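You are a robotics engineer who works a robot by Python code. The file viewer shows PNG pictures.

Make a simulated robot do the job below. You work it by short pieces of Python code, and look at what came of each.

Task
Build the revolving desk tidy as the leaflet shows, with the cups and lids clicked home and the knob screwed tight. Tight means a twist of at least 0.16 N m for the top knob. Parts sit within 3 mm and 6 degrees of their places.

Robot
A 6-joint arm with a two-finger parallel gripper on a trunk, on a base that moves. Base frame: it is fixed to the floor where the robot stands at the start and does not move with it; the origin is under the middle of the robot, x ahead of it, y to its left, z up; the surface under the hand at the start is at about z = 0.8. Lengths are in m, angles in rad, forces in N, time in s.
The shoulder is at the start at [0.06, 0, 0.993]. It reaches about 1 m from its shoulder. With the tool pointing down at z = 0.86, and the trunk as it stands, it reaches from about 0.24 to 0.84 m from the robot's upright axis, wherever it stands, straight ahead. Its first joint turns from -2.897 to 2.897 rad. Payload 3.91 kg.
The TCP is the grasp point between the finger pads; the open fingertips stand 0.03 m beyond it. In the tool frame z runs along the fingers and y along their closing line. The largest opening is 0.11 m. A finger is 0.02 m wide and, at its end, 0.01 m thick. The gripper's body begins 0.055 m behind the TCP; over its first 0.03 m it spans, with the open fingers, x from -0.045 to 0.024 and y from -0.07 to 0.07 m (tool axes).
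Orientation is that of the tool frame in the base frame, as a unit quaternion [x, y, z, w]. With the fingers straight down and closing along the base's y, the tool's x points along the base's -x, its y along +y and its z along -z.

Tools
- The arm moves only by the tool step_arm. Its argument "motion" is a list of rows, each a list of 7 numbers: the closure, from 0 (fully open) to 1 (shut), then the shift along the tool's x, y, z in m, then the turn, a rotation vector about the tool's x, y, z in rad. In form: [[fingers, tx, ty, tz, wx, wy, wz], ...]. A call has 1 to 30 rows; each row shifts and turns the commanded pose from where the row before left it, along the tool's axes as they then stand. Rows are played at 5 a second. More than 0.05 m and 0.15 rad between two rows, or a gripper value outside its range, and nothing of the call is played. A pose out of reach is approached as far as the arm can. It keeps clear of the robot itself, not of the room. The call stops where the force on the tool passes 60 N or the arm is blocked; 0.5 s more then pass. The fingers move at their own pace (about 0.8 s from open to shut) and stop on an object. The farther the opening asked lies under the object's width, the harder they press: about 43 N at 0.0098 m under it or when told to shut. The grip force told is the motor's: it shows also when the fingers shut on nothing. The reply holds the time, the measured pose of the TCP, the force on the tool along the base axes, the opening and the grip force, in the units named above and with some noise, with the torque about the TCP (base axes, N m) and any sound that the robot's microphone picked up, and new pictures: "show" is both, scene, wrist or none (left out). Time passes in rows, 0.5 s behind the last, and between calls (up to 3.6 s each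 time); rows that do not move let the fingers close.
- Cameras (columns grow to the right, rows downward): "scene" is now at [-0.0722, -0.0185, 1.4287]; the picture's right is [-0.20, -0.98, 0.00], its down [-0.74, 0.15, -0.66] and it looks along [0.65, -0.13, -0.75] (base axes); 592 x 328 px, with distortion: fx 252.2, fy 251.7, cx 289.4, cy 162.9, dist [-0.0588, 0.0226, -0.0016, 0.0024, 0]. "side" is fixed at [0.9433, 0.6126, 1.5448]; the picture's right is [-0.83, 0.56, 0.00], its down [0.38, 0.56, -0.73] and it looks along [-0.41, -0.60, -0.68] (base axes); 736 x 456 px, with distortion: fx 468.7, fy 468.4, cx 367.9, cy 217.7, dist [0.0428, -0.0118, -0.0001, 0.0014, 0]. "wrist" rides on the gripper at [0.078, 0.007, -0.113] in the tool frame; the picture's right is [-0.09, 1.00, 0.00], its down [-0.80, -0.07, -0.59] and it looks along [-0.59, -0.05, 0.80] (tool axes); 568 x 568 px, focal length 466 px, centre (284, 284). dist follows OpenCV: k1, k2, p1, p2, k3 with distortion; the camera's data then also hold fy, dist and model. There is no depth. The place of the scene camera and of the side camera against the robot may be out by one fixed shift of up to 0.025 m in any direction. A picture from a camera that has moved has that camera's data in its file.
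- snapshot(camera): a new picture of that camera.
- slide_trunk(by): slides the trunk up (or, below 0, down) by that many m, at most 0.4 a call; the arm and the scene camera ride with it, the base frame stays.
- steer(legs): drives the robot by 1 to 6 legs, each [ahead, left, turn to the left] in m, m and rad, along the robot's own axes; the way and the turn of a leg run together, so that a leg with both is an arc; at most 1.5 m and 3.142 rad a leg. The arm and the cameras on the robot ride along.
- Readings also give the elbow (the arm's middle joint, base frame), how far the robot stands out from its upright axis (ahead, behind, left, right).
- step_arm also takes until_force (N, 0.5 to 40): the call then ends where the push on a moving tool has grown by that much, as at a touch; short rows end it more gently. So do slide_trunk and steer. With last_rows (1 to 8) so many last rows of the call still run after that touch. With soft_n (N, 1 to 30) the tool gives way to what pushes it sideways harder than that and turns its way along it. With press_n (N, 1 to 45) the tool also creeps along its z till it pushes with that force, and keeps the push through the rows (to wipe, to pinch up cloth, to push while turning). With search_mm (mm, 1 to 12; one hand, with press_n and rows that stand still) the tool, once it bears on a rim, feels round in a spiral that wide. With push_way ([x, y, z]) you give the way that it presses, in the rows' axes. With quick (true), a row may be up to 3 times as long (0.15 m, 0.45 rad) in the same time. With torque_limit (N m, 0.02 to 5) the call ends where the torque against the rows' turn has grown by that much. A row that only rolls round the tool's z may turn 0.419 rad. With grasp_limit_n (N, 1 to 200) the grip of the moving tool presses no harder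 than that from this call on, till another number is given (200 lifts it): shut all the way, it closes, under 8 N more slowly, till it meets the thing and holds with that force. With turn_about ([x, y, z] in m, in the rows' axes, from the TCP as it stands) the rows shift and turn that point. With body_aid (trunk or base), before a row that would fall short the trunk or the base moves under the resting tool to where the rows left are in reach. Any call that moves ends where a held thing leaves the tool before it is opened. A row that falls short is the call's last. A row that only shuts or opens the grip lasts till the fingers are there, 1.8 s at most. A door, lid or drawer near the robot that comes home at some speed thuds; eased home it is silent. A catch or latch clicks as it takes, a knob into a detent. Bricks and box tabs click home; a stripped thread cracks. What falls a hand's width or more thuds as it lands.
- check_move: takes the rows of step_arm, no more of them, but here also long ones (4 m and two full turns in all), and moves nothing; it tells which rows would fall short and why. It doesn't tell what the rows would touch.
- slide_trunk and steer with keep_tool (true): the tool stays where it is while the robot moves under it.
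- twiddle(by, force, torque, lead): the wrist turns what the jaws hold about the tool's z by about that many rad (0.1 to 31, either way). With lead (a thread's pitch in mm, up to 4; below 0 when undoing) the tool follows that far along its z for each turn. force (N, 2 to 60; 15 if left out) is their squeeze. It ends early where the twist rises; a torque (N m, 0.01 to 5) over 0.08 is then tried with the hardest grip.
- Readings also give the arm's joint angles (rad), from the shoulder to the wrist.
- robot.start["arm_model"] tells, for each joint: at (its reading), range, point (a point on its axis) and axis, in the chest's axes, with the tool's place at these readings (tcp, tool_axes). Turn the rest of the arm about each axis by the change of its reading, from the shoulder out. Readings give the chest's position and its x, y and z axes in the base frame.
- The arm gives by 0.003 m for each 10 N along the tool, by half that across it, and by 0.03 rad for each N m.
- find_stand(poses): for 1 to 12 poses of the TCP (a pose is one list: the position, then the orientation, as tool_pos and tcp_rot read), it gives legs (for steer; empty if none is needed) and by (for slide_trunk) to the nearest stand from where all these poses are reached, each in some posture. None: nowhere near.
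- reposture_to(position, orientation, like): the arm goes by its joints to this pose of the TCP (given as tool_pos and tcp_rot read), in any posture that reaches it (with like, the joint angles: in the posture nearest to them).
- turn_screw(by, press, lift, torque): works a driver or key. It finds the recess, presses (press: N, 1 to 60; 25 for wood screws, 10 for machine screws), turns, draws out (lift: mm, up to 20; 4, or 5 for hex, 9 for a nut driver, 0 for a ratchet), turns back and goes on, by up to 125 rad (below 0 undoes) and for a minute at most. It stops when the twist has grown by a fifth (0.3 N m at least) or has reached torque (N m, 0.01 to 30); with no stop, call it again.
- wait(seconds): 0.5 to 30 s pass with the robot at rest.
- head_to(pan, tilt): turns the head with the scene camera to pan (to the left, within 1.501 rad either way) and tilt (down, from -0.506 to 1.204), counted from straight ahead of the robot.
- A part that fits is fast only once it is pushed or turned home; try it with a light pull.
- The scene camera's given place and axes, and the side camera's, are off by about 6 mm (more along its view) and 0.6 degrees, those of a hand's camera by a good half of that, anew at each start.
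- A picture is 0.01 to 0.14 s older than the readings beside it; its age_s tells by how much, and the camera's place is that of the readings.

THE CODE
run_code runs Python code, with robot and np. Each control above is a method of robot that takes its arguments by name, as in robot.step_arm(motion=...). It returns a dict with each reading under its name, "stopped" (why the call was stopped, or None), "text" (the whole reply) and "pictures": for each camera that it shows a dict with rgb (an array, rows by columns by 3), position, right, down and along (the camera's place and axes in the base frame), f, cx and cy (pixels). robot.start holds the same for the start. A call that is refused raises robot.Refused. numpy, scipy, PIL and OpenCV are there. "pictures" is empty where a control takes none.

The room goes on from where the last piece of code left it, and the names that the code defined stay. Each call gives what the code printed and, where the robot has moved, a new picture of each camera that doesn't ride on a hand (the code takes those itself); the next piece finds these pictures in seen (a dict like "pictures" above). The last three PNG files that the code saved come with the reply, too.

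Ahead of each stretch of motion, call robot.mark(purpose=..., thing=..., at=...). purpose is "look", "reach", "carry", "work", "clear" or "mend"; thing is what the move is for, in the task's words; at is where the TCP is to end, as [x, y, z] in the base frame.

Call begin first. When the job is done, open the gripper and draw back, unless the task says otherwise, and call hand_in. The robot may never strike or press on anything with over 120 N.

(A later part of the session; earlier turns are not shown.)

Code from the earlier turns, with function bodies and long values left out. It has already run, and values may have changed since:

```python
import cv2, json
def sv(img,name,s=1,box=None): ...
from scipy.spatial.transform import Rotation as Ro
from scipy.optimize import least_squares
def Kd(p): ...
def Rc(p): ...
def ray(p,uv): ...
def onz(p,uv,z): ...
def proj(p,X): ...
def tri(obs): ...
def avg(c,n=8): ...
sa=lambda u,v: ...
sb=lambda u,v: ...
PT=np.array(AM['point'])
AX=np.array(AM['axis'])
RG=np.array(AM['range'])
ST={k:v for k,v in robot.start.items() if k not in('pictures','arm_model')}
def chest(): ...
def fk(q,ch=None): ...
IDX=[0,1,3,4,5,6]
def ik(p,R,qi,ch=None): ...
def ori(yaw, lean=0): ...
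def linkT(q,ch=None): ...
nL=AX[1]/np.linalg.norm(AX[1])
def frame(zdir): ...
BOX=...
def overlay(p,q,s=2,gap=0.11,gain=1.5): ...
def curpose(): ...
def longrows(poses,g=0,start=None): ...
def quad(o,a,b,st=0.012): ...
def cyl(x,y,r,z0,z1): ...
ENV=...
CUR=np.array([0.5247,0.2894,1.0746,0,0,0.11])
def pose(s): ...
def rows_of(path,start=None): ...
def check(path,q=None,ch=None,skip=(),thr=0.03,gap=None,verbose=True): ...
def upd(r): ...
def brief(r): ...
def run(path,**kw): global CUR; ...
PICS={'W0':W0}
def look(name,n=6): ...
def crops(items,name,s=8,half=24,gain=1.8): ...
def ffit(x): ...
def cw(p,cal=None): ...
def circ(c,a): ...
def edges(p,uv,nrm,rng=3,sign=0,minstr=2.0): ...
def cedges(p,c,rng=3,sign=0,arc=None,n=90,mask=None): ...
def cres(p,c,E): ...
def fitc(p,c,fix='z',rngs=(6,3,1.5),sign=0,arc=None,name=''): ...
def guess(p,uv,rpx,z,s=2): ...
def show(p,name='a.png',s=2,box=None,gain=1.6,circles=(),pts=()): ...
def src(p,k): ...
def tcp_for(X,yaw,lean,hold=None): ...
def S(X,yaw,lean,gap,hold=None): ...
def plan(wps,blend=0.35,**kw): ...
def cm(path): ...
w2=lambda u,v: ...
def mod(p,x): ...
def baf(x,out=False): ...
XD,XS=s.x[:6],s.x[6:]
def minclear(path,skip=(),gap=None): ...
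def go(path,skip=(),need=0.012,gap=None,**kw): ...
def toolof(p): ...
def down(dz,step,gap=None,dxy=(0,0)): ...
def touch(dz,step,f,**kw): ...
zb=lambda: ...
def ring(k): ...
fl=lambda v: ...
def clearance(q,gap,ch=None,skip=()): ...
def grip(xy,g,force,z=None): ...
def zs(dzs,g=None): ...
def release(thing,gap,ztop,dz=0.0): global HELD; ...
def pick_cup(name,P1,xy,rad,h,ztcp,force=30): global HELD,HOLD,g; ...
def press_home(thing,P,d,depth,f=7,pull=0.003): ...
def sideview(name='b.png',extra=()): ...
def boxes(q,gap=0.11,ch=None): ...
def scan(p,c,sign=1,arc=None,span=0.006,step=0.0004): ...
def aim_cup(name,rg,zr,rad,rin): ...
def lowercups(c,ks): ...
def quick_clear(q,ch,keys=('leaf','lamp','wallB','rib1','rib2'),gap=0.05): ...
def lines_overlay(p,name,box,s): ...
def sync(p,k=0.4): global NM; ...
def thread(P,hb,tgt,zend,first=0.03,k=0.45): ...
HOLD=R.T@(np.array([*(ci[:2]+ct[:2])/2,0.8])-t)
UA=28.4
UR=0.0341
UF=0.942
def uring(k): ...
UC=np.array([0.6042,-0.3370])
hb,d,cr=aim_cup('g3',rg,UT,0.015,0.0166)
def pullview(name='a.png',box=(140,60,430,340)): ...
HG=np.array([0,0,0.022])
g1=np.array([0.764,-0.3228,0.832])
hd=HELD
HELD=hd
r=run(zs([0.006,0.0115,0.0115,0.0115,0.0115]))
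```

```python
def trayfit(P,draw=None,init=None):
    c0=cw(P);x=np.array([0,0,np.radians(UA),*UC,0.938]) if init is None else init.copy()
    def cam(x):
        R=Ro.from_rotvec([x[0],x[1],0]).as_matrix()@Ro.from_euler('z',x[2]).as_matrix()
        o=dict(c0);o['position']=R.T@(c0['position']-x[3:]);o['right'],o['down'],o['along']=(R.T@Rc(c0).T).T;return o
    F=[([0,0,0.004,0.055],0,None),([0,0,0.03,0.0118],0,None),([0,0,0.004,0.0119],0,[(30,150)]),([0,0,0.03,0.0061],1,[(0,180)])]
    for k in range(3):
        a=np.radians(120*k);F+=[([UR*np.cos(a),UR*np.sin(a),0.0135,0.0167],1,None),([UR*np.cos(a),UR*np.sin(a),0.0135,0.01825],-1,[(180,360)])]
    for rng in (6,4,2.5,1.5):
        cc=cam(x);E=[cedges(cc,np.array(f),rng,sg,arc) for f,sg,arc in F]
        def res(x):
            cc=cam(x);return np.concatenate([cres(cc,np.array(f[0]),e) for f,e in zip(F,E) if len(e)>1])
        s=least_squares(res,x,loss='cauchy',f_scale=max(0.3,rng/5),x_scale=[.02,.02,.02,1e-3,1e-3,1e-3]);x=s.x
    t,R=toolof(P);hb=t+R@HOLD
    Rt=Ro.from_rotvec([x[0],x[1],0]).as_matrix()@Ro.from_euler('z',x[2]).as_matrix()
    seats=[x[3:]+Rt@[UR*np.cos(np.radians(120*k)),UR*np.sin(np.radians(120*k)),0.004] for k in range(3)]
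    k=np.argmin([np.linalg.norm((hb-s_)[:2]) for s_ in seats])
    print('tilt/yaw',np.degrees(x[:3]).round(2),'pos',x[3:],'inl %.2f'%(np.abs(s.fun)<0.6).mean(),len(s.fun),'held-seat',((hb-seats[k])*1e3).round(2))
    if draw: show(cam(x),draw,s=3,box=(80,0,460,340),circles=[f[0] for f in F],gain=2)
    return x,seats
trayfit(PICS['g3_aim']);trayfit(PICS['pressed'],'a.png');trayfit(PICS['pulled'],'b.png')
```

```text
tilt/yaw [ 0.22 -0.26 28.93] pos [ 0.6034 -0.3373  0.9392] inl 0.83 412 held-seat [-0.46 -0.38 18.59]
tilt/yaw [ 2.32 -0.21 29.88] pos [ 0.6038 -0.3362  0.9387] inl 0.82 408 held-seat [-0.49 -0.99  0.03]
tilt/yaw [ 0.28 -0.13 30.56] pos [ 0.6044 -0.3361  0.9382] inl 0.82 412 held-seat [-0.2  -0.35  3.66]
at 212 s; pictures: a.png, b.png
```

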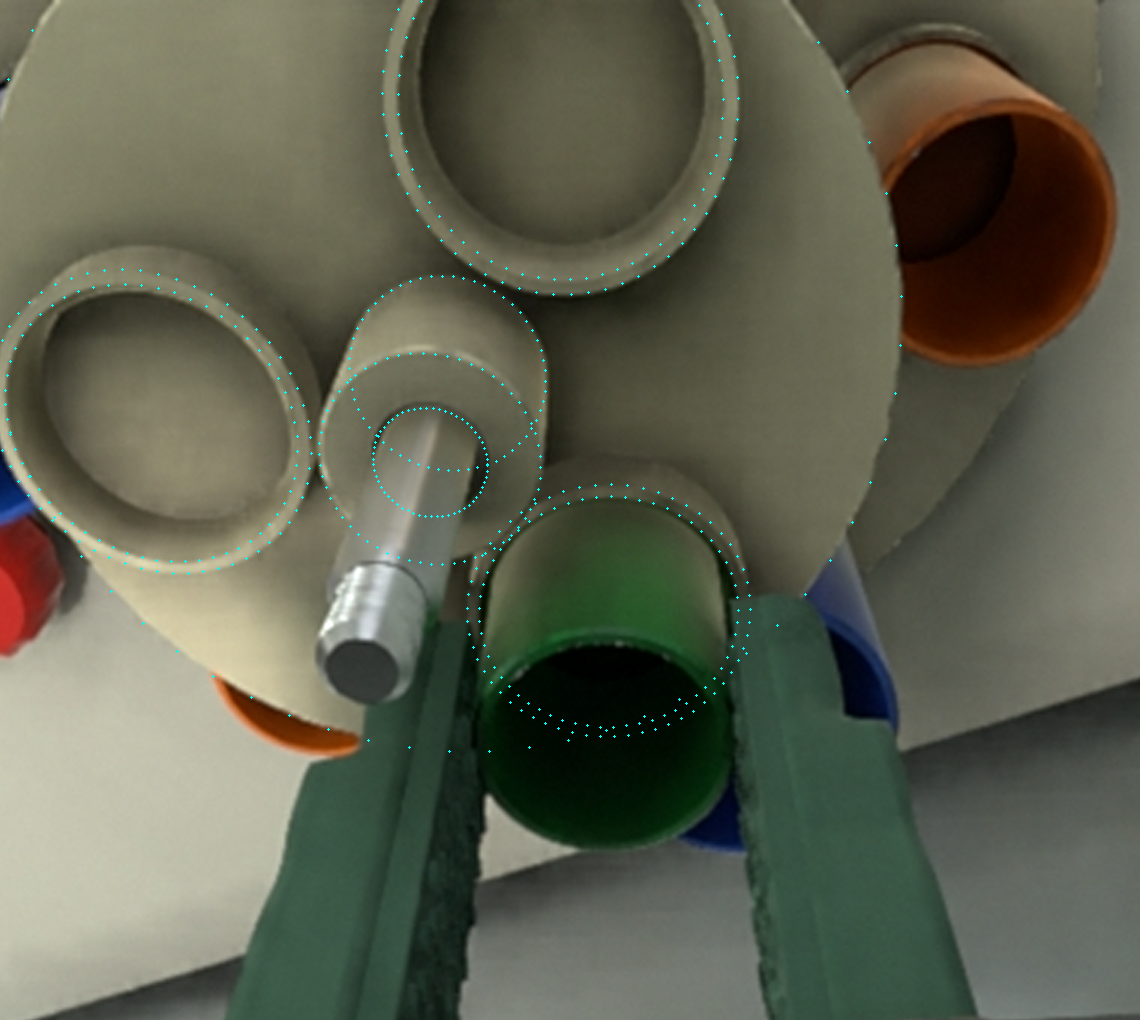

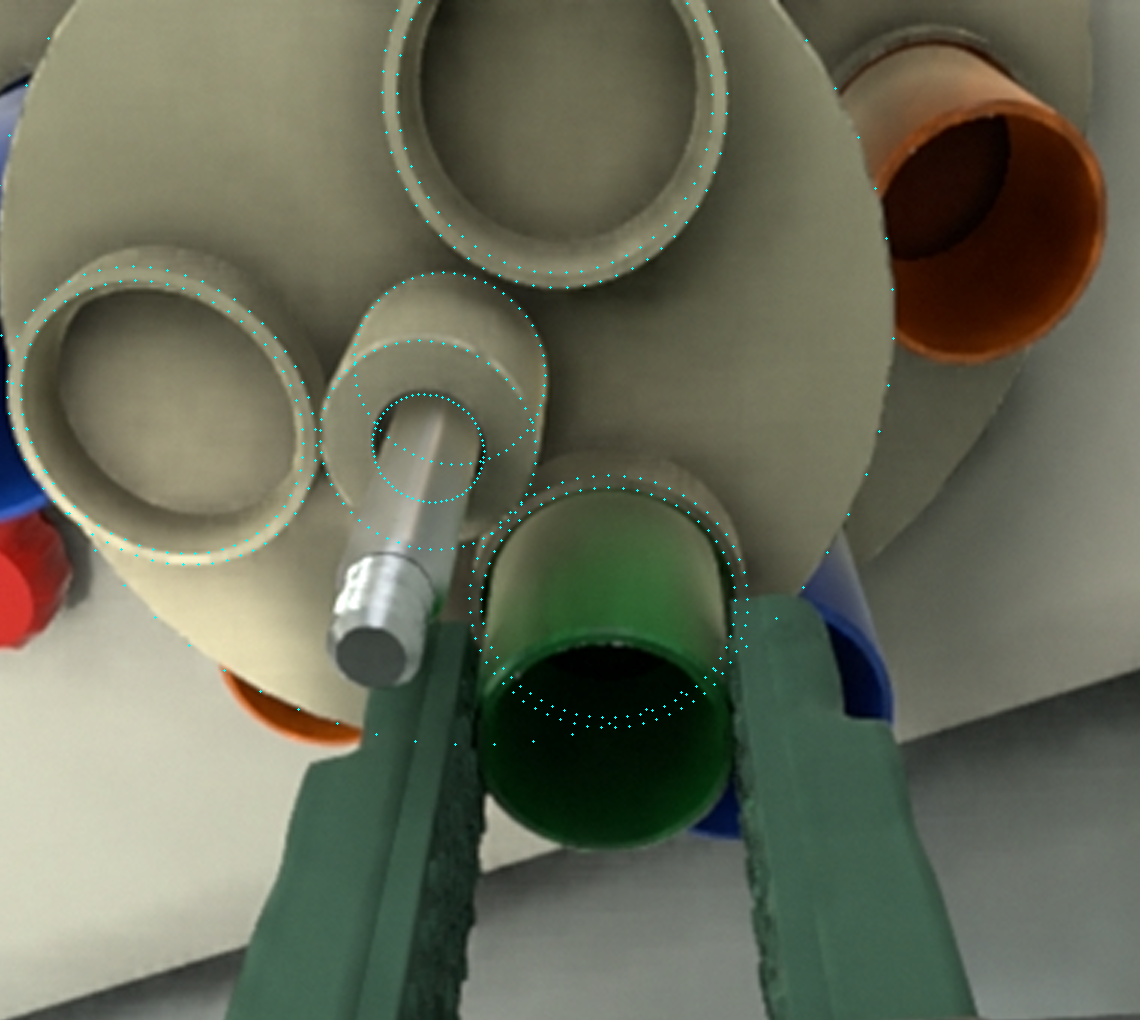

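```python
P=PICS['pulled'];sync(P)
e=CUR.copy();e[2]+=0.016
robot.mark(purpose='mend',thing='green cup',at=fl(e))
r=run(plan([e],v=0.012))
P=look('g3_aim2');x_,seats=trayfit(P);t,R=toolof(P);hb=t+R@HOLD;sync(P)
d=seats[2][:2]-hb[:2]+[0,0.0003];print(d*1e3)
ok=press_home('green cup',P,d,hb[2]-seats[2][2],f=9,pull=0.004)
print(ok);trayfit(PICS['pressed'])
if ok: P=pullview();trayfit(P)
```

```text
landing err [2.6 1.4]
t 212.9 pos [ 0.6025 -0.3727  1.0176] err(mm) [-0.2 -1.3  1.3] rot(deg) [-0.06  0.1   0.  ] F [-0.3, 0.5, 0.5] M [-0.04, 0.01, -0.01] gap 0.0293 gf 27.9 stop None ["joints allow a turn about the tool's z of: [1.571, -4.189]"]
cam in tool [ 0.0782  0.0075 -0.1127] along [-0.5909 -0.0523  0.805 ] fk-tool [-1.1811  1.686  -2.6155]
tilt/yaw [ 0.27 -0.24 30.48] pos [ 0.6043 -0.3363  0.9389] inl 0.84 410 held-seat [-1.85 -1.53 19.61]
  landing err [ 0.5 -0.4]
[1.8537 1.8269]
t 215.5 pos [ 0.6059 -0.3708  0.9956] err(mm) [ 1.7 -0.4  6.5] rot(deg) [-0.11  0.2   0.  ] F [-0.2, -1.3, 1.8] M [0.0, 0.0, -0.04] gap 0.0293 gf 27.4 stop stopped in row 10: the force on the tool changed by as much as was asked; the commanded pose now lies on the row's line, as far along as the tool got ["joints allow a turn about the tool's z of: [1.571, -4.189]", "stopped in row 10: the force on the tool changed by as much as was asked; the commanded pose now lies on the row's line, as far along as the tool got"]
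cam in tool [ 0.0779  0.0057 -0.1141] along [-0.5909 -0.0509  0.8052] fk-tool [-1.6757  0.6972 -0.8464]
bottom z 0.9412003158911849
False
tilt/yaw [ 2.27  0.27 33.11] pos [ 0.6037 -0.3355  0.9382] inl 0.85 400 held-seat [-0.03 -0.52  0.33]
at 216 s; pictures: scene, side
```

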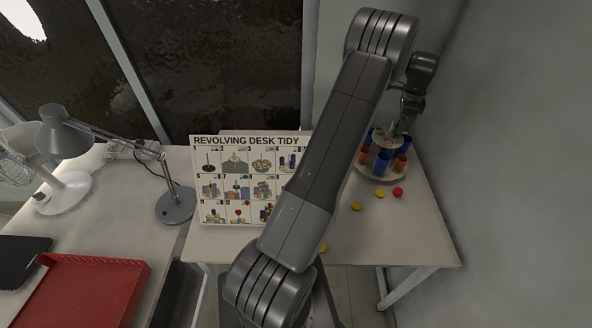

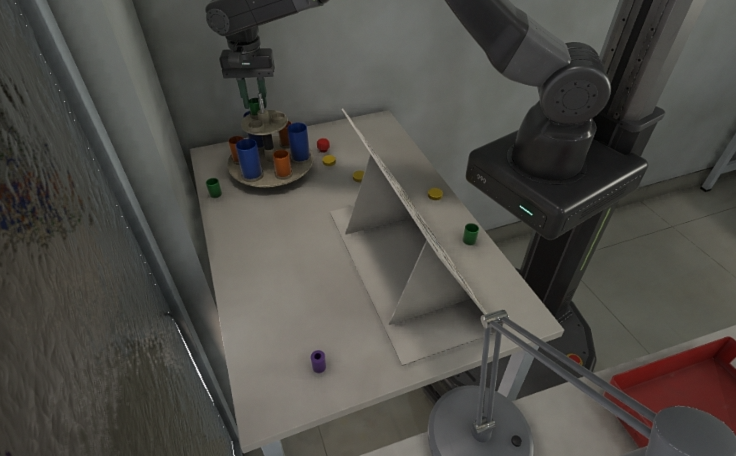

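```python
z0=CUR[2]
r=run(zs([-0.003,-0.006,-0.008,-0.010,-0.012,-0.013,-0.013,-0.013]),grasp_limit_n=40)
A=look('pressed',3);trayfit(A,'a.png')
```

```text
t 217.2 pos [ 0.6062 -0.3734  0.9949] err(mm) [ 2.  -3.  12.4] rot(deg) [-0.08 -0.31  0.  ] F [1.7, -0.5, 26.5] M [0.3, 0.07, -0.03] gap 0.0288 gf 42.3 stop None ['mean force: [1.4, -0.94, 26.44]', "joints allow a turn about the tool's z of: [1.571, -4.189]"]
cam in tool [ 0.0787  0.0055 -0.1154] along [-0.5925 -0.0535  0.8038] fk-tool [-3.1068 -0.1584 -0.658 ]
tilt/yaw [ 2.15 -0.06 30.11] pos [ 0.6043 -0.3372  0.9383] inl 0.70 254 held-seat [ 1.45 -1.32 -0.08]
at 217 s; pictures: scene, side, a.png
```

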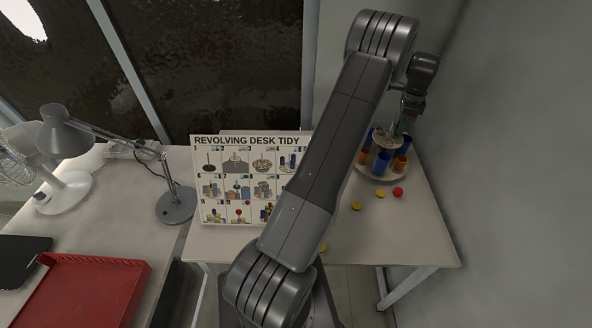

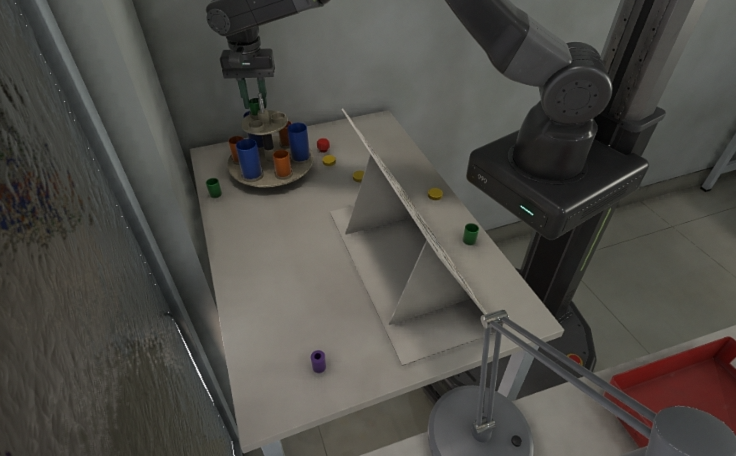

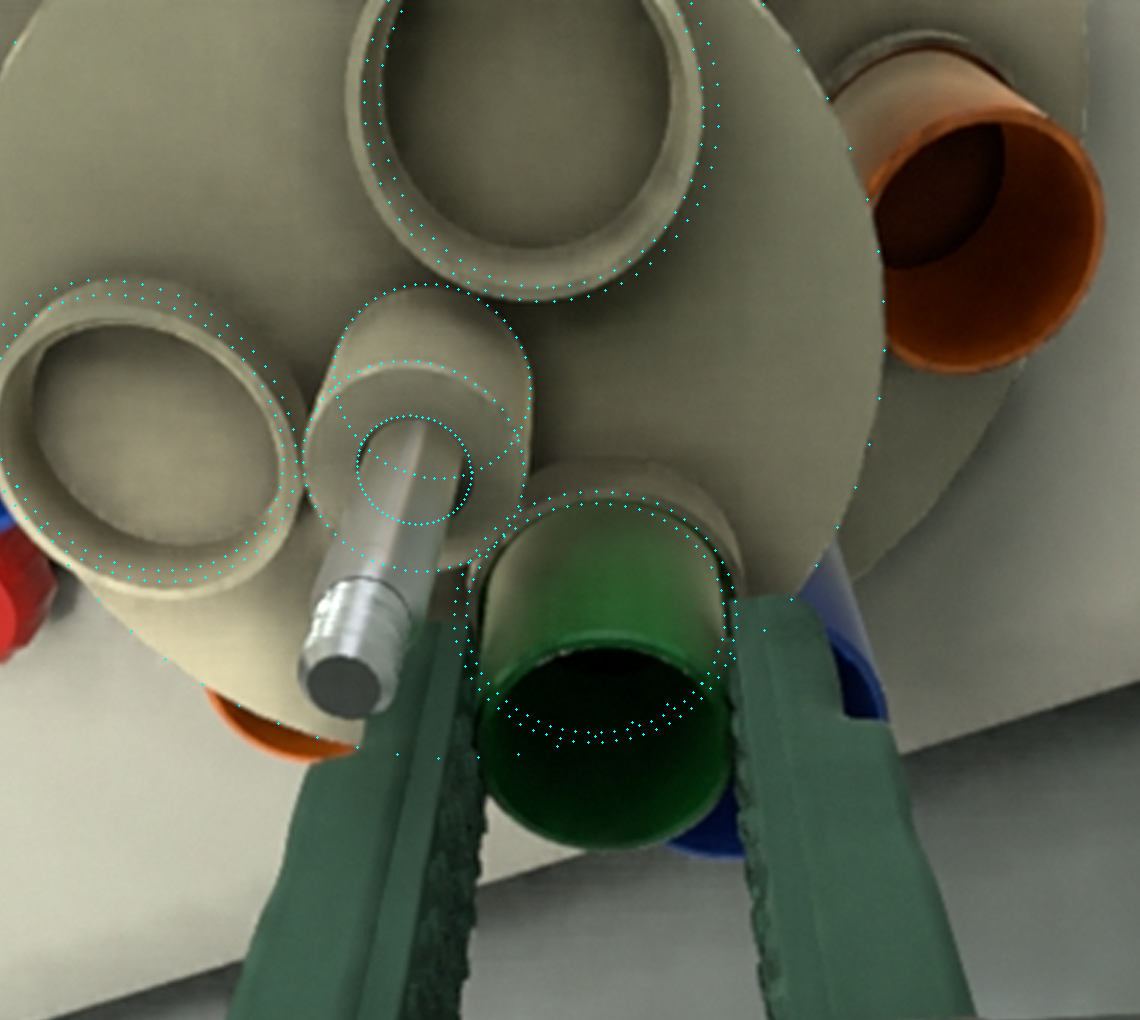

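```python
R=pose(CUR)[1];gc=float(1-CUR[5]/0.11)
w=[float(v) for v in R.T@np.array([np.radians(1.2),0,0])]
robot.mark(purpose='work',thing='green cup',at=fl(ST['tool_pos']))
r=robot.step_arm(motion=[[gc,0,0,-0.004,0,0,0],[gc,0,0,0,*w],[gc,0,0,0,*w],[gc,0,0,0,0,0,0],[gc,0,0,0,0,0,0]],turn_about=fl(HOLD));upd(r);CUR[2]+=0.004;brief(r)
A=look('pressed',3);UA=33;trayfit(A)
r=robot.step_arm(motion=[[gc,0,0,0,*[-2*v for v in w]],[gc,0,0,-0.007,0,0,0],[gc,0,0,-0.0065,0,0,0],[gc,0,0,0,0,0,0],[gc,0,0,0,0,0,0]],turn_about=fl(HOLD));upd(r);CUR[2]+=0.0135;brief(r)
P=pullview();trayfit(P,'b.png')
```

```text
t 218.3 pos [ 0.6049 -0.3733  0.9941] err(mm) [ 0.7 -2.9  7.6] rot(deg) [ 1.71 -0.21  0.16] F [-0.4, 0.3, 17.0] M [-0.11, 0.09, 0.04] gap 0.0288 gf 43.0 stop None ['mean force: [-0.55, -0.32, 16.42]', "joints allow a turn about the tool's z of: [1.571, -4.189]"]
cam in tool [ 0.0782  0.0076 -0.1141] along [-0.5918 -0.0553  0.8042] fk-tool [-1.3766 -1.319  -0.0272]
tilt/yaw [ 3.36 -0.2  33.38] pos [ 0.6036 -0.3361  0.9381] inl 0.84 393 held-seat [-0.32 -1.27 -0.15]
t 219.5 pos [ 0.6036 -0.3705  1.    ] err(mm) [-0.6 -0.1 -0. ] rot(deg) [-0.18 -0.37  0.  ] F [0.9, -3.9, -1.7] M [-0.2, 0.0, 0.01] gap 0.0288 gf 41.8 stop None ['mean force: [0.28, -2.73, -0.65]', "joints allow a turn about the tool's z of: [1.571, -4.189]"]
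cam in tool [ 0.0778  0.0077 -0.1141] along [-0.5916 -0.0517  0.8045] fk-tool [ 0.7218 -0.7362  1.687 ]
rose [-0.6882  2.7664  6.3265]
tilt/yaw [ 0.37 -0.2  33.04] pos [ 0.6034 -0.3356  0.9395] inl 0.82 421 held-seat [-0.44 -0.96  2.96]
at 219 s; pictures: scene, side, a.png, b.png
```

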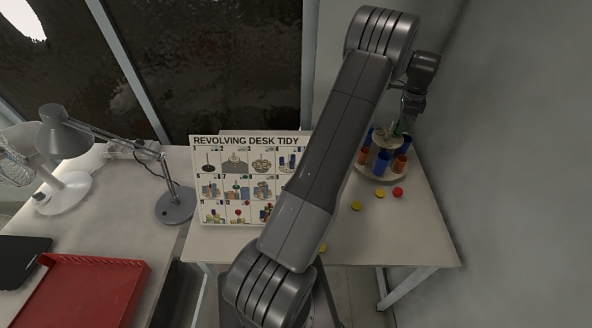

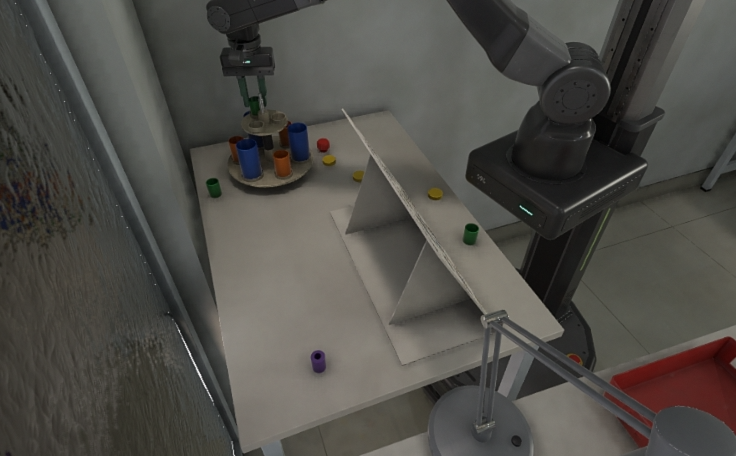

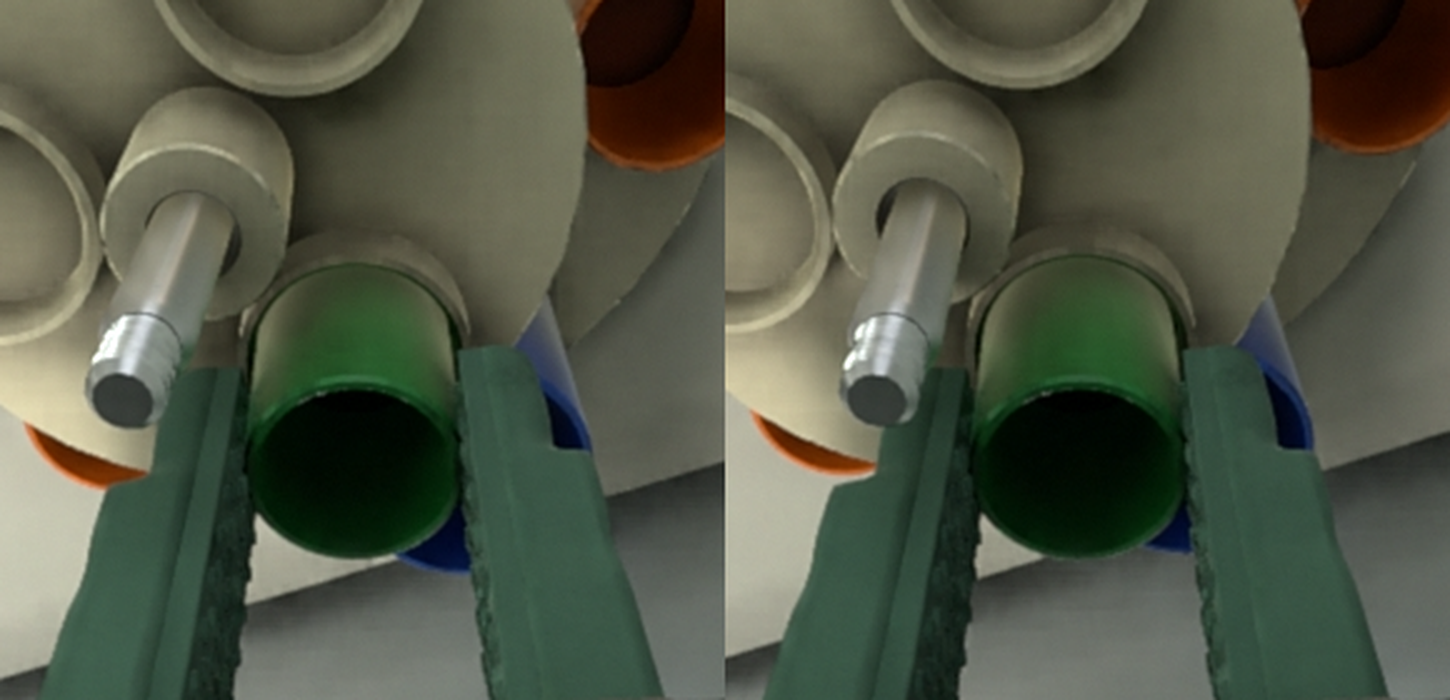

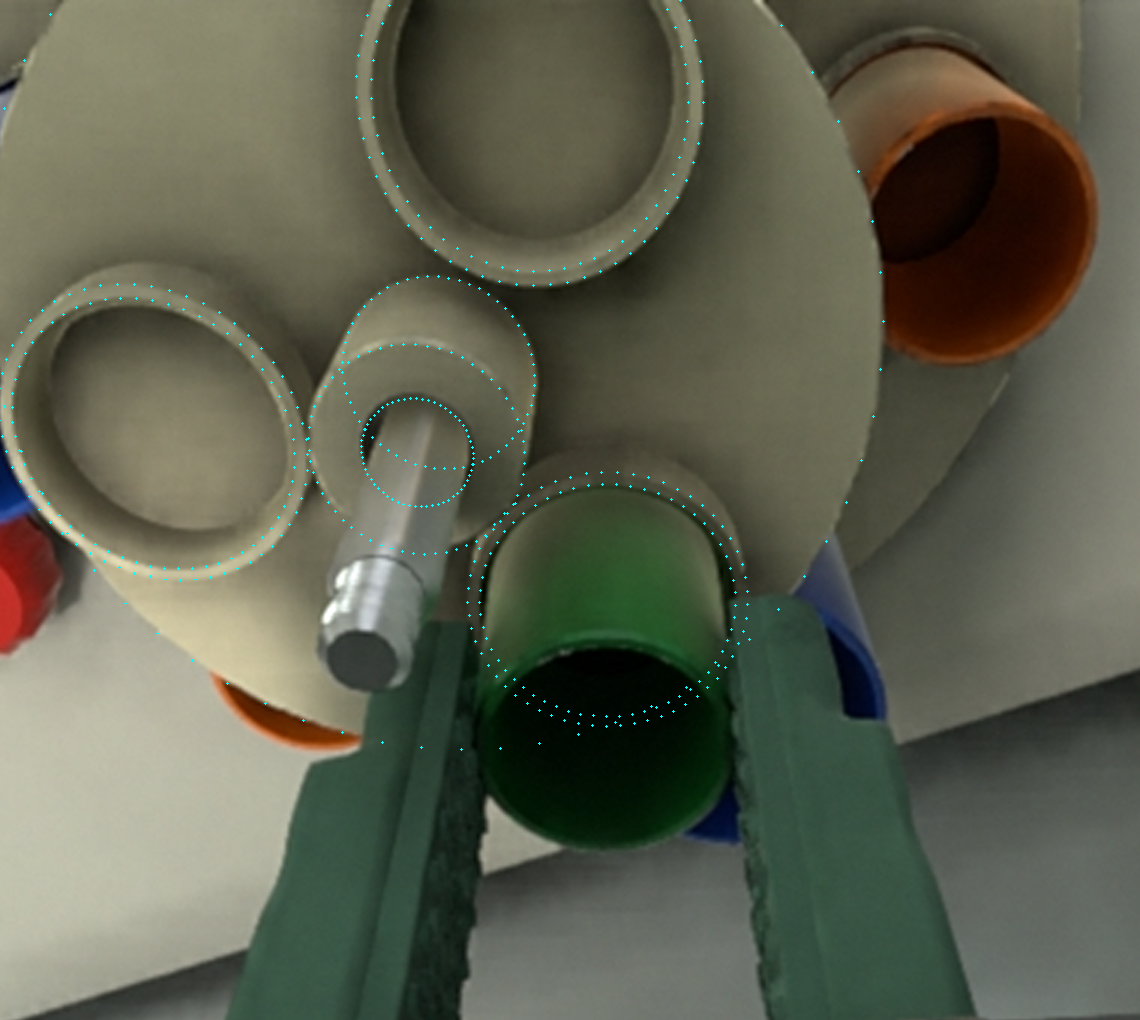

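```python
sync(P)
e=CUR.copy();e[:3]+=[-0.0024,-0.0008,-0.0035]
robot.mark(purpose='carry',thing='green cup',at=fl(e))
r=run([e,e],grasp_limit_n=30)
r=release('green cup',0.04,1.065)
P=look('afterG3');UA=29.5;x_,seats=trayfit(P,'b.png');UA=np.degrees(x_[2])
ENV['u2']=cyl(*uring(2),0.015,0.942,0.982)
res=[]
q_=np.array([0.6,1.3,0,0.6,0,1.1,0.])
for yw in list(range(-110,30,10))+list(range(90,170,10)):
    for ln in ((0,-10,-20,-30,-40) if yw<50 else (10,20,30,40)):
        s_=S(g1,yw,ln,0.044,HG);q0_=q_.copy();q0_[6]=-np.radians(yw+35)
        q,e=ik(*pose(s_),q0_)
        if e>1e-4 or (np.minimum(q-RG[:,0],RG[:,1]-q)[IDX]<0.05).any(): continue
        cl=clearance(q,0.044,None,('g1',));ks=sorted(cl,key=cl.get)[:3]
        res.append((round(cl[ks[0]],3),yw,ln,[(k,round(float(cl[k]),3)) for k in ks],q.round(2)))
for a in sorted(res,key=lambda a:-a[0])[:14]: print(a)
```

```text
landing err [-0.1 -0.5]
t 220.2 pos [ 0.6035 -0.3715  0.9968] err(mm) [ 2.  -0.1  0. ] rot(deg) [-0.2  -0.11  0.  ] F [0.1, -2.0, 0.3] M [-0.12, 0.02, -0.04] gap 0.0292 gf 26.5 stop None ["joints allow a turn about the tool's z of: [1.571, -4.189]"]
t 221.7 pos [ 0.6007 -0.3693  1.0643] err(mm) [-0.8  2.1 -0.7] rot(deg) [-0.1  -0.06  0.  ] F [0.8, -0.3, -0.2] M [0.02, 0.0, 0.03] gap 0.04 gf 0.1 stop None ["joints allow a turn about the tool's z of: [1.571, -4.189]"]
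cam in tool [ 0.0768  0.0088 -0.1137] along [-0.5911 -0.0526  0.8048] fk-tool [-0.8524 -0.94   -0.6149]
tilt/yaw [ 0.53 -0.25 30.1 ] pos [ 0.6038 -0.336   0.9384] inl 0.86 439 held-seat [-2.58  0.36 67.74]
(np.float64(0.006), -40, -10, [(('fore2', 'wallB'), 0.006), (('body', 'cB'), 0.017), (('body', 'wallB'), 0.018)], array([ 0.57,  1.36,  0.  ,  0.64, -0.03,  0.96,  0.15]))
(np.float64(0.006), -20, -10, [(('cam', 'stack'), 0.006), (('fore2', 'wallB'), 0.006), (('cam', 'cB'), 0.015)], array([ 0.59,  1.36,  0.  ,  0.62,  0.05,  0.99, -0.26]))
(np.float64(0.005), -50, -10, [(('fore2', 'wallB'), 0.005), (('body', 'cB'), 0.009), (('body', 'wallB'), 0.012)], array([ 0.56,  1.36,  0.  ,  0.64, -0.07,  0.97,  0.35]))
(np.float64(0.004), -30, -10, [(('fore2', 'wallB'), 0.004), (('cam', 'cB'), 0.016), (('body', 'c5'), 0.021)], array([ 0.58,  1.36,  0.  ,  0.63,  0.01,  0.97, -0.06]))
(np.float64(0.002), -90, -40, [(('body', 'wallB'), 0.002), (('body', 'cB'), 0.004), (('fore1', 'leaf'), 0.005)], array([ 0.44,  1.37,  0.  ,  0.95, -1.  ,  0.77,  1.86]))
(np.float64(0.002), -30, -20, [(('cam', 'cB'), 0.002), (('body', 'cB'), 0.006), (('body', 'c5'), 0.012)], array([ 0.58,  1.29,  0.  ,  0.83,  0.03,  0.67, -0.07]))
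(np.float64(0.002), 90, 40, [(('body', 'wallB'), 0.002), (('body', 'cB'), 0.004), (('fore1', 'leaf'), 0.005)], array([ 0.44,  1.37,  0.  ,  0.95, -1.  ,  0.77, -1.28]))
(np.float64(0.0), -110, 0, [(('fore2', 'wallB'), 0.0), (('body', 'wallB'), 0.0), (('body', 'cB'), 0.004)], array([ 0.57,  1.47,  0.  ,  0.37, -0.  ,  1.3 ,  1.35]))
(np.float64(0.0), -110, -10, [(('fore2', 'wallB'), 0.0), (('body', 'wallB'), 0.0), (('body', 'cB'), 0.004)], array([ 0.52,  1.45,  0.  ,  0.48, -0.19,  1.19,  1.46]))
(np.float64(0.0), -110, -20, [(('fore2', 'wallB'), 0.0), (('body', 'wallB'), 0.0), (('wrist', 'wallB'), 0.007)], array([ 0.48,  1.44,  0.  ,  0.56, -0.39,  1.13,  1.61]))
(np.float64(0.0), -110, -30, [(('fore2', 'wallB'), 0.0), (('body', 'wallB'), 0.0), (('wrist', 'wallB'), 0.001)], array([ 0.44,  1.45,  0.  ,  0.62, -0.6 ,  1.1 ,  1.77]))
(np.float64(0.0), -110, -40, [(('wrist', 'wallB'), 0.0), (('body', 'wallB'), 0.0), (('fore2', 'wallB'), 0.007)], array([ 0.4 ,  1.48,  0.  ,  0.65, -0.8 ,  1.12,  1.92]))
(np.float64(0.0), -100, 0, [(('fore2', 'wallB'), 0.0), (('body', 'wallB'), 0.0), (('body', 'cB'), 0.004)], array([ 0.57,  1.47,  0.  ,  0.37, -0.  ,  1.3 ,  1.17]))
(np.float64(0.0), -100, -10, [(('fore2', 'wallB'), 0.0), (('body', 'wallB'), 0.0), (('body', 'cB'), 0.004)], array([ 0.53,  1.43,  0.  ,  0.52, -0.18,  1.14,  1.29]))
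at 222 s; pictures: scene, side, b.png
```

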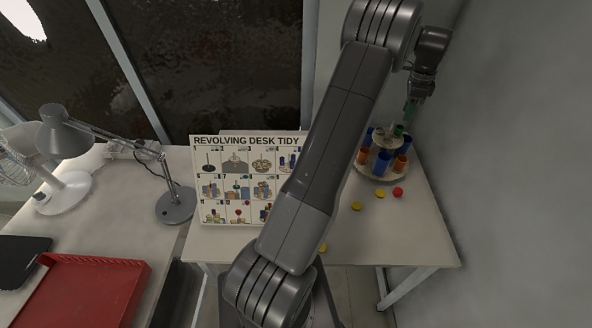

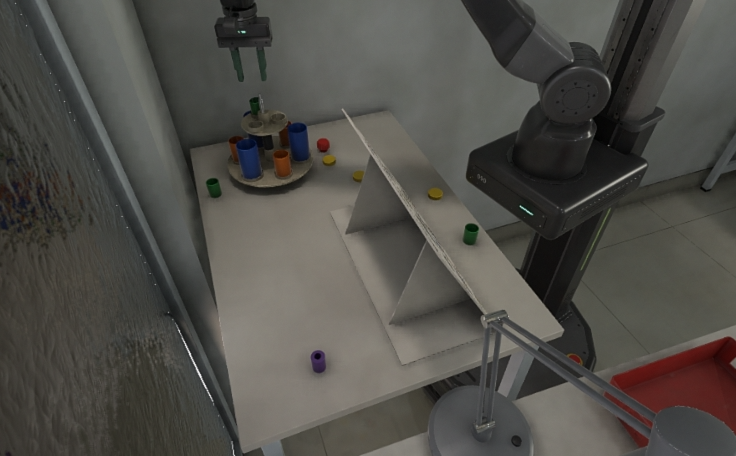

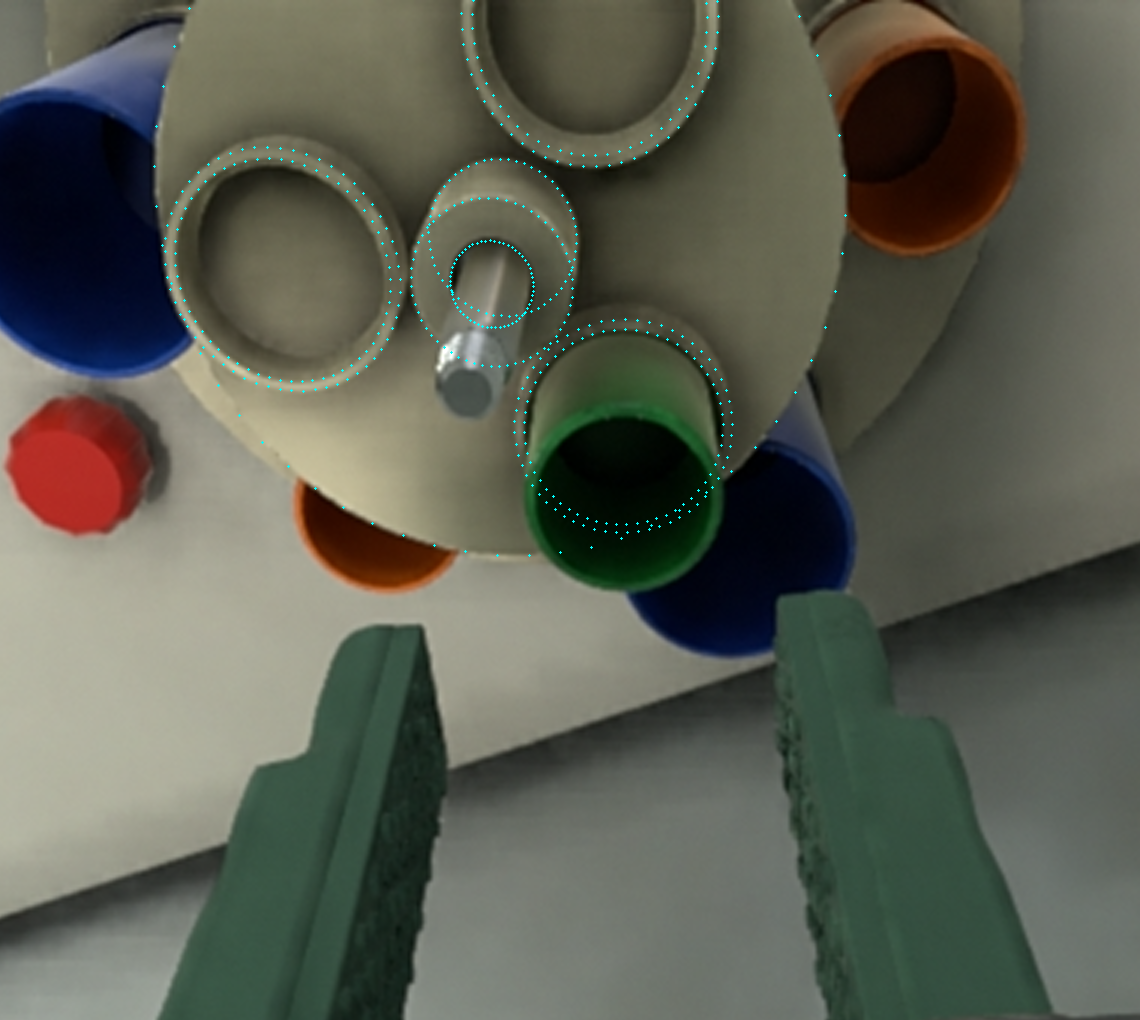

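```python
D=mod(avg('side',4),XD)
BOX[3]=('fore2',4,PT[4],frame(AX[4]),(-0.037,0.0,0.12),(0.037,0.062,0.25))
_cl2=clearance
def clearance(q,gap,ch=None,skip=()):
    res=_cl2(q,gap,ch,skip)
    R,t=linkT(q,ch)[4];o=R@PT[5]+t;n=R@nL
    for k,Pn in ENV.items():
        if k in skip: continue
        L=Pn-o;a=L@n;rr=np.linalg.norm(L-a[:,None]*n,axis=1)
        res[('foreend',k)]=np.hypot(np.maximum(0,rr-0.037),np.maximum(0,np.maximum(-a,a-0.062))).min()
    return res
q=np.array(ST['joint angles']);im=overlay(D,q,6,0.04,2.0)
sv(im,'a.png',1,(1000,0,2200,800))
Sn=avg('scene',4);Sn=mod(Sn,XS);im=overlay(Sn,q,6,0.04,2.0)
R,t=linkT(q)[4];o=R@PT[5]+t;Fm=R@frame(AX[4])
for a in np.linspace(0,6.28,60):
    u=(proj(Sn,o+Fm@[0.037*np.cos(a),0.062,0.037*np.sin(a)])+.5)*6;cv2.circle(im,(int(u[0]),int(u[1])),2,(255,128,0),-1)
sv(im,'b.png',1,(1900,0,2900,900))
res=[]
for yw in range(-48,-24,3):
    for ln in (-8,-10,-12,-14,-16):
        s_=S(g1+[0,0,0.002],yw,ln,0.044,HG);q,e=ik(*pose(s_),np.array([0.57,1.36,0,0.64,0,0.96,0.15]))
        cl=clearance(q,0.044,None,('g1',));ks=sorted(cl,key=cl.get)[:5]
        res.append((round(float(cl[ks[0]]),4),yw,ln,[(k,round(float(cl[k]),3)) for k in ks]))
for a in sorted(res,key=lambda a:-a[0])[:8]: print(a)
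```

```text
(0.0205, -36, -10, [(('cam', 'cB'), 0.02), (('body', 'cB'), 0.021), (('plug', 'wallB'), 0.021), (('body', 'wallB'), 0.022), (('F2', 'base'), 0.022)])
(0.0198, -27, -8, [(('plug', 'wallB'), 0.02), (('cam', 'stack'), 0.021), (('cam', 'cB'), 0.021), (('body', 'c5'), 0.024), (('F2', 'base'), 0.027)])
(0.0193, -33, -10, [(('cam', 'cB'), 0.019), (('plug', 'wallB'), 0.021), (('body', 'cB'), 0.022), (('body', 'c5'), 0.022), (('F2', 'base'), 0.023)])
(0.019, -30, -8, [(('plug', 'wallB'), 0.019), (('cam', 'cB'), 0.022), (('body', 'c5'), 0.024), (('F2', 'base'), 0.025), (('body', 'wallB'), 0.025)])
(0.0185, -39, -10, [(('body', 'cB'), 0.019), (('body', 'wallB'), 0.019), (('F2', 'base'), 0.02), (('plug', 'wallB'), 0.021), (('cam', 'cB'), 0.022)])
(0.0185, -33, -8, [(('plug', 'wallB'), 0.019), (('body', 'wallB'), 0.022), (('cam', 'cB'), 0.022), (('F2', 'base'), 0.024), (('body', 'c5'), 0.024)])
(0.0183, -36, -8, [(('plug', 'wallB'), 0.018), (('body', 'wallB'), 0.019), (('F2', 'base'), 0.022), (('cam', 'cB'), 0.023), (('body', 'cB'), 0.024)])
(0.0183, -30, -10, [(('cam', 'cB'), 0.018), (('body', 'c5'), 0.022), (('plug', 'wallB'), 0.022), (('body', 'cB'), 0.024), (('F2', 'base'), 0.025)])
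at 222 s; pictures: a.png, b.png
```

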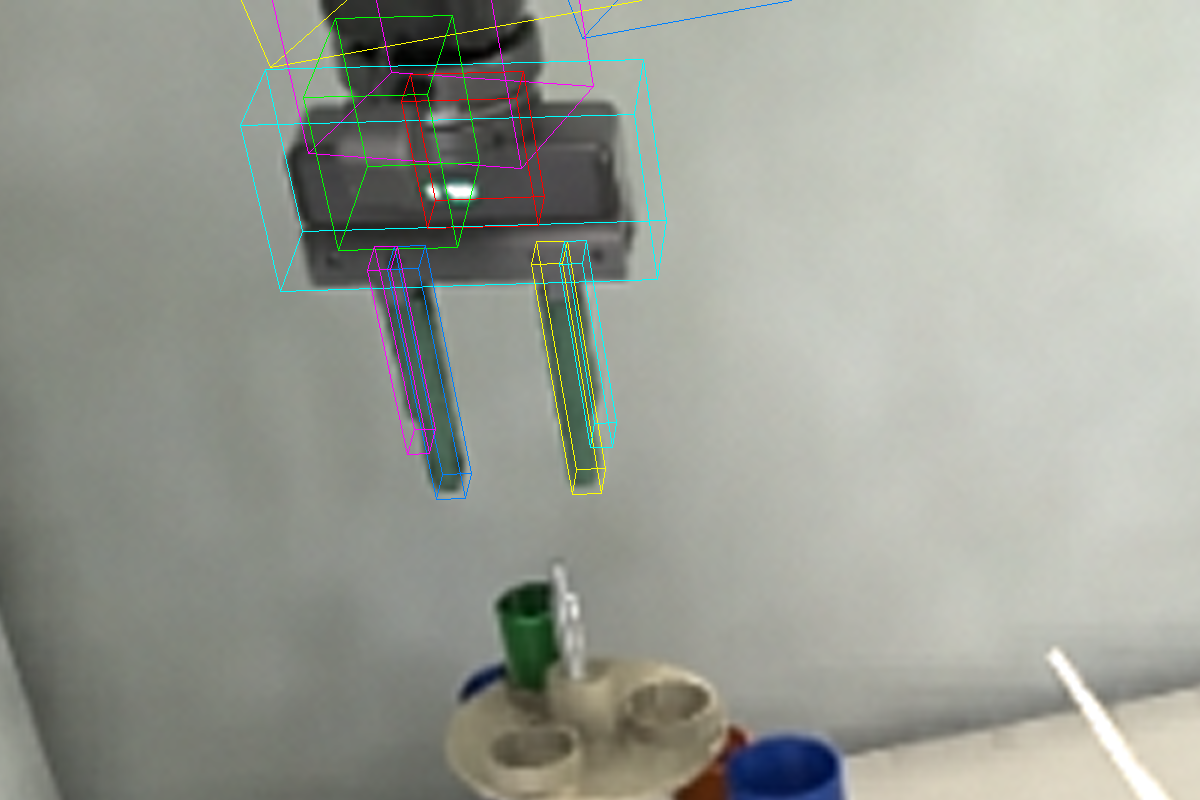

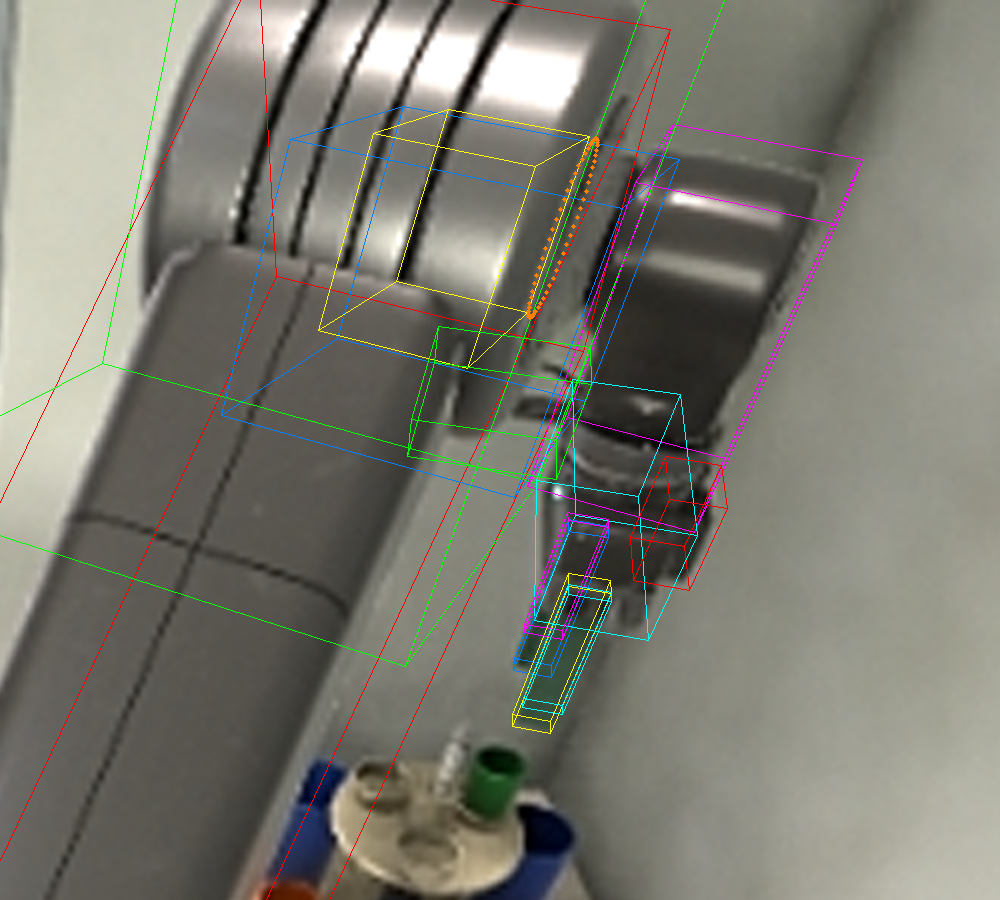

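```python
YB,LN=-36,-10;g1=np.array([0.764,-0.3228,0.833])
path=plan([(CUR[0]+0.01,CUR[1],1.085,-115,0,0.042),(0.70,-0.335,1.085,-45,-8,0.044),S(g1+[0,0,0.2],YB,LN,0.046,HG),S(g1+[0,0,0.024],YB,LN,0.046,HG)],blend=[(0.9,0.2),0.45,(0.5,0.25)],v=0.038)
robot.mark(purpose='reach',thing='green cup',at=fl(S(g1,YB,LN,0,HG)))
r=go(path,need=0.016,skip=('g1',))
P1=look('G2');c=cw(P1)
ci,_=fitc(c,scan(c,[*g1[:2],0.84,0.0135],step=0.001),rngs=(3,2,1),sign=1,name='inner')
cf,_=fitc(c,[*ci[:2],0.8,0.015],rngs=(3,2,1),arc=[(10,170)],fix='zr',name='foot')
show(c)
```

```text
rows 18 ikerr 0.0000 limit margin [2.1  0.74 0.57 2.81 0.59 1.72] maxdq [0.03 0.06 0.06 0.01 0.06 0.12] min|q5| 0.99
 qend [ 0.57  1.32  0.    0.65 -0.01  0.99  0.06]  near: [(('body', 'wallB'), (0.021, 14)), (('plug', 'wallB'), (0.021, 13)), (('body', 'cB'), (0.025, 17)), (('f2', 'base'), (0.029, 17))]
every row is in reach
t 225.8 pos [ 0.7612 -0.3189  0.8787] err(mm) [0.3 1.7 0. ] rot(deg) [0.23 0.04 0.13] F [-0.9, 0.0, 0.3] M [0.02, 0.0, -0.02] gap 0.0461 gf 0.1 stop None ["joints allow a turn about the tool's z of: [2.793, -2.967]"]
cam in tool [ 0.0777  0.0069 -0.1135] along [-0.5942 -0.0547  0.8024] fk-tool [-1.5567 -1.0943 -0.0079]
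inner [0.76213, -0.32229, 0.84, 0.01332] n 80 med 0.13 inl 0.96
foot [0.76258, -0.32257, 0.8, 0.015] n 35 med 0.18 inl 0.94
at 226 s; pictures: scene, side, a.png
```

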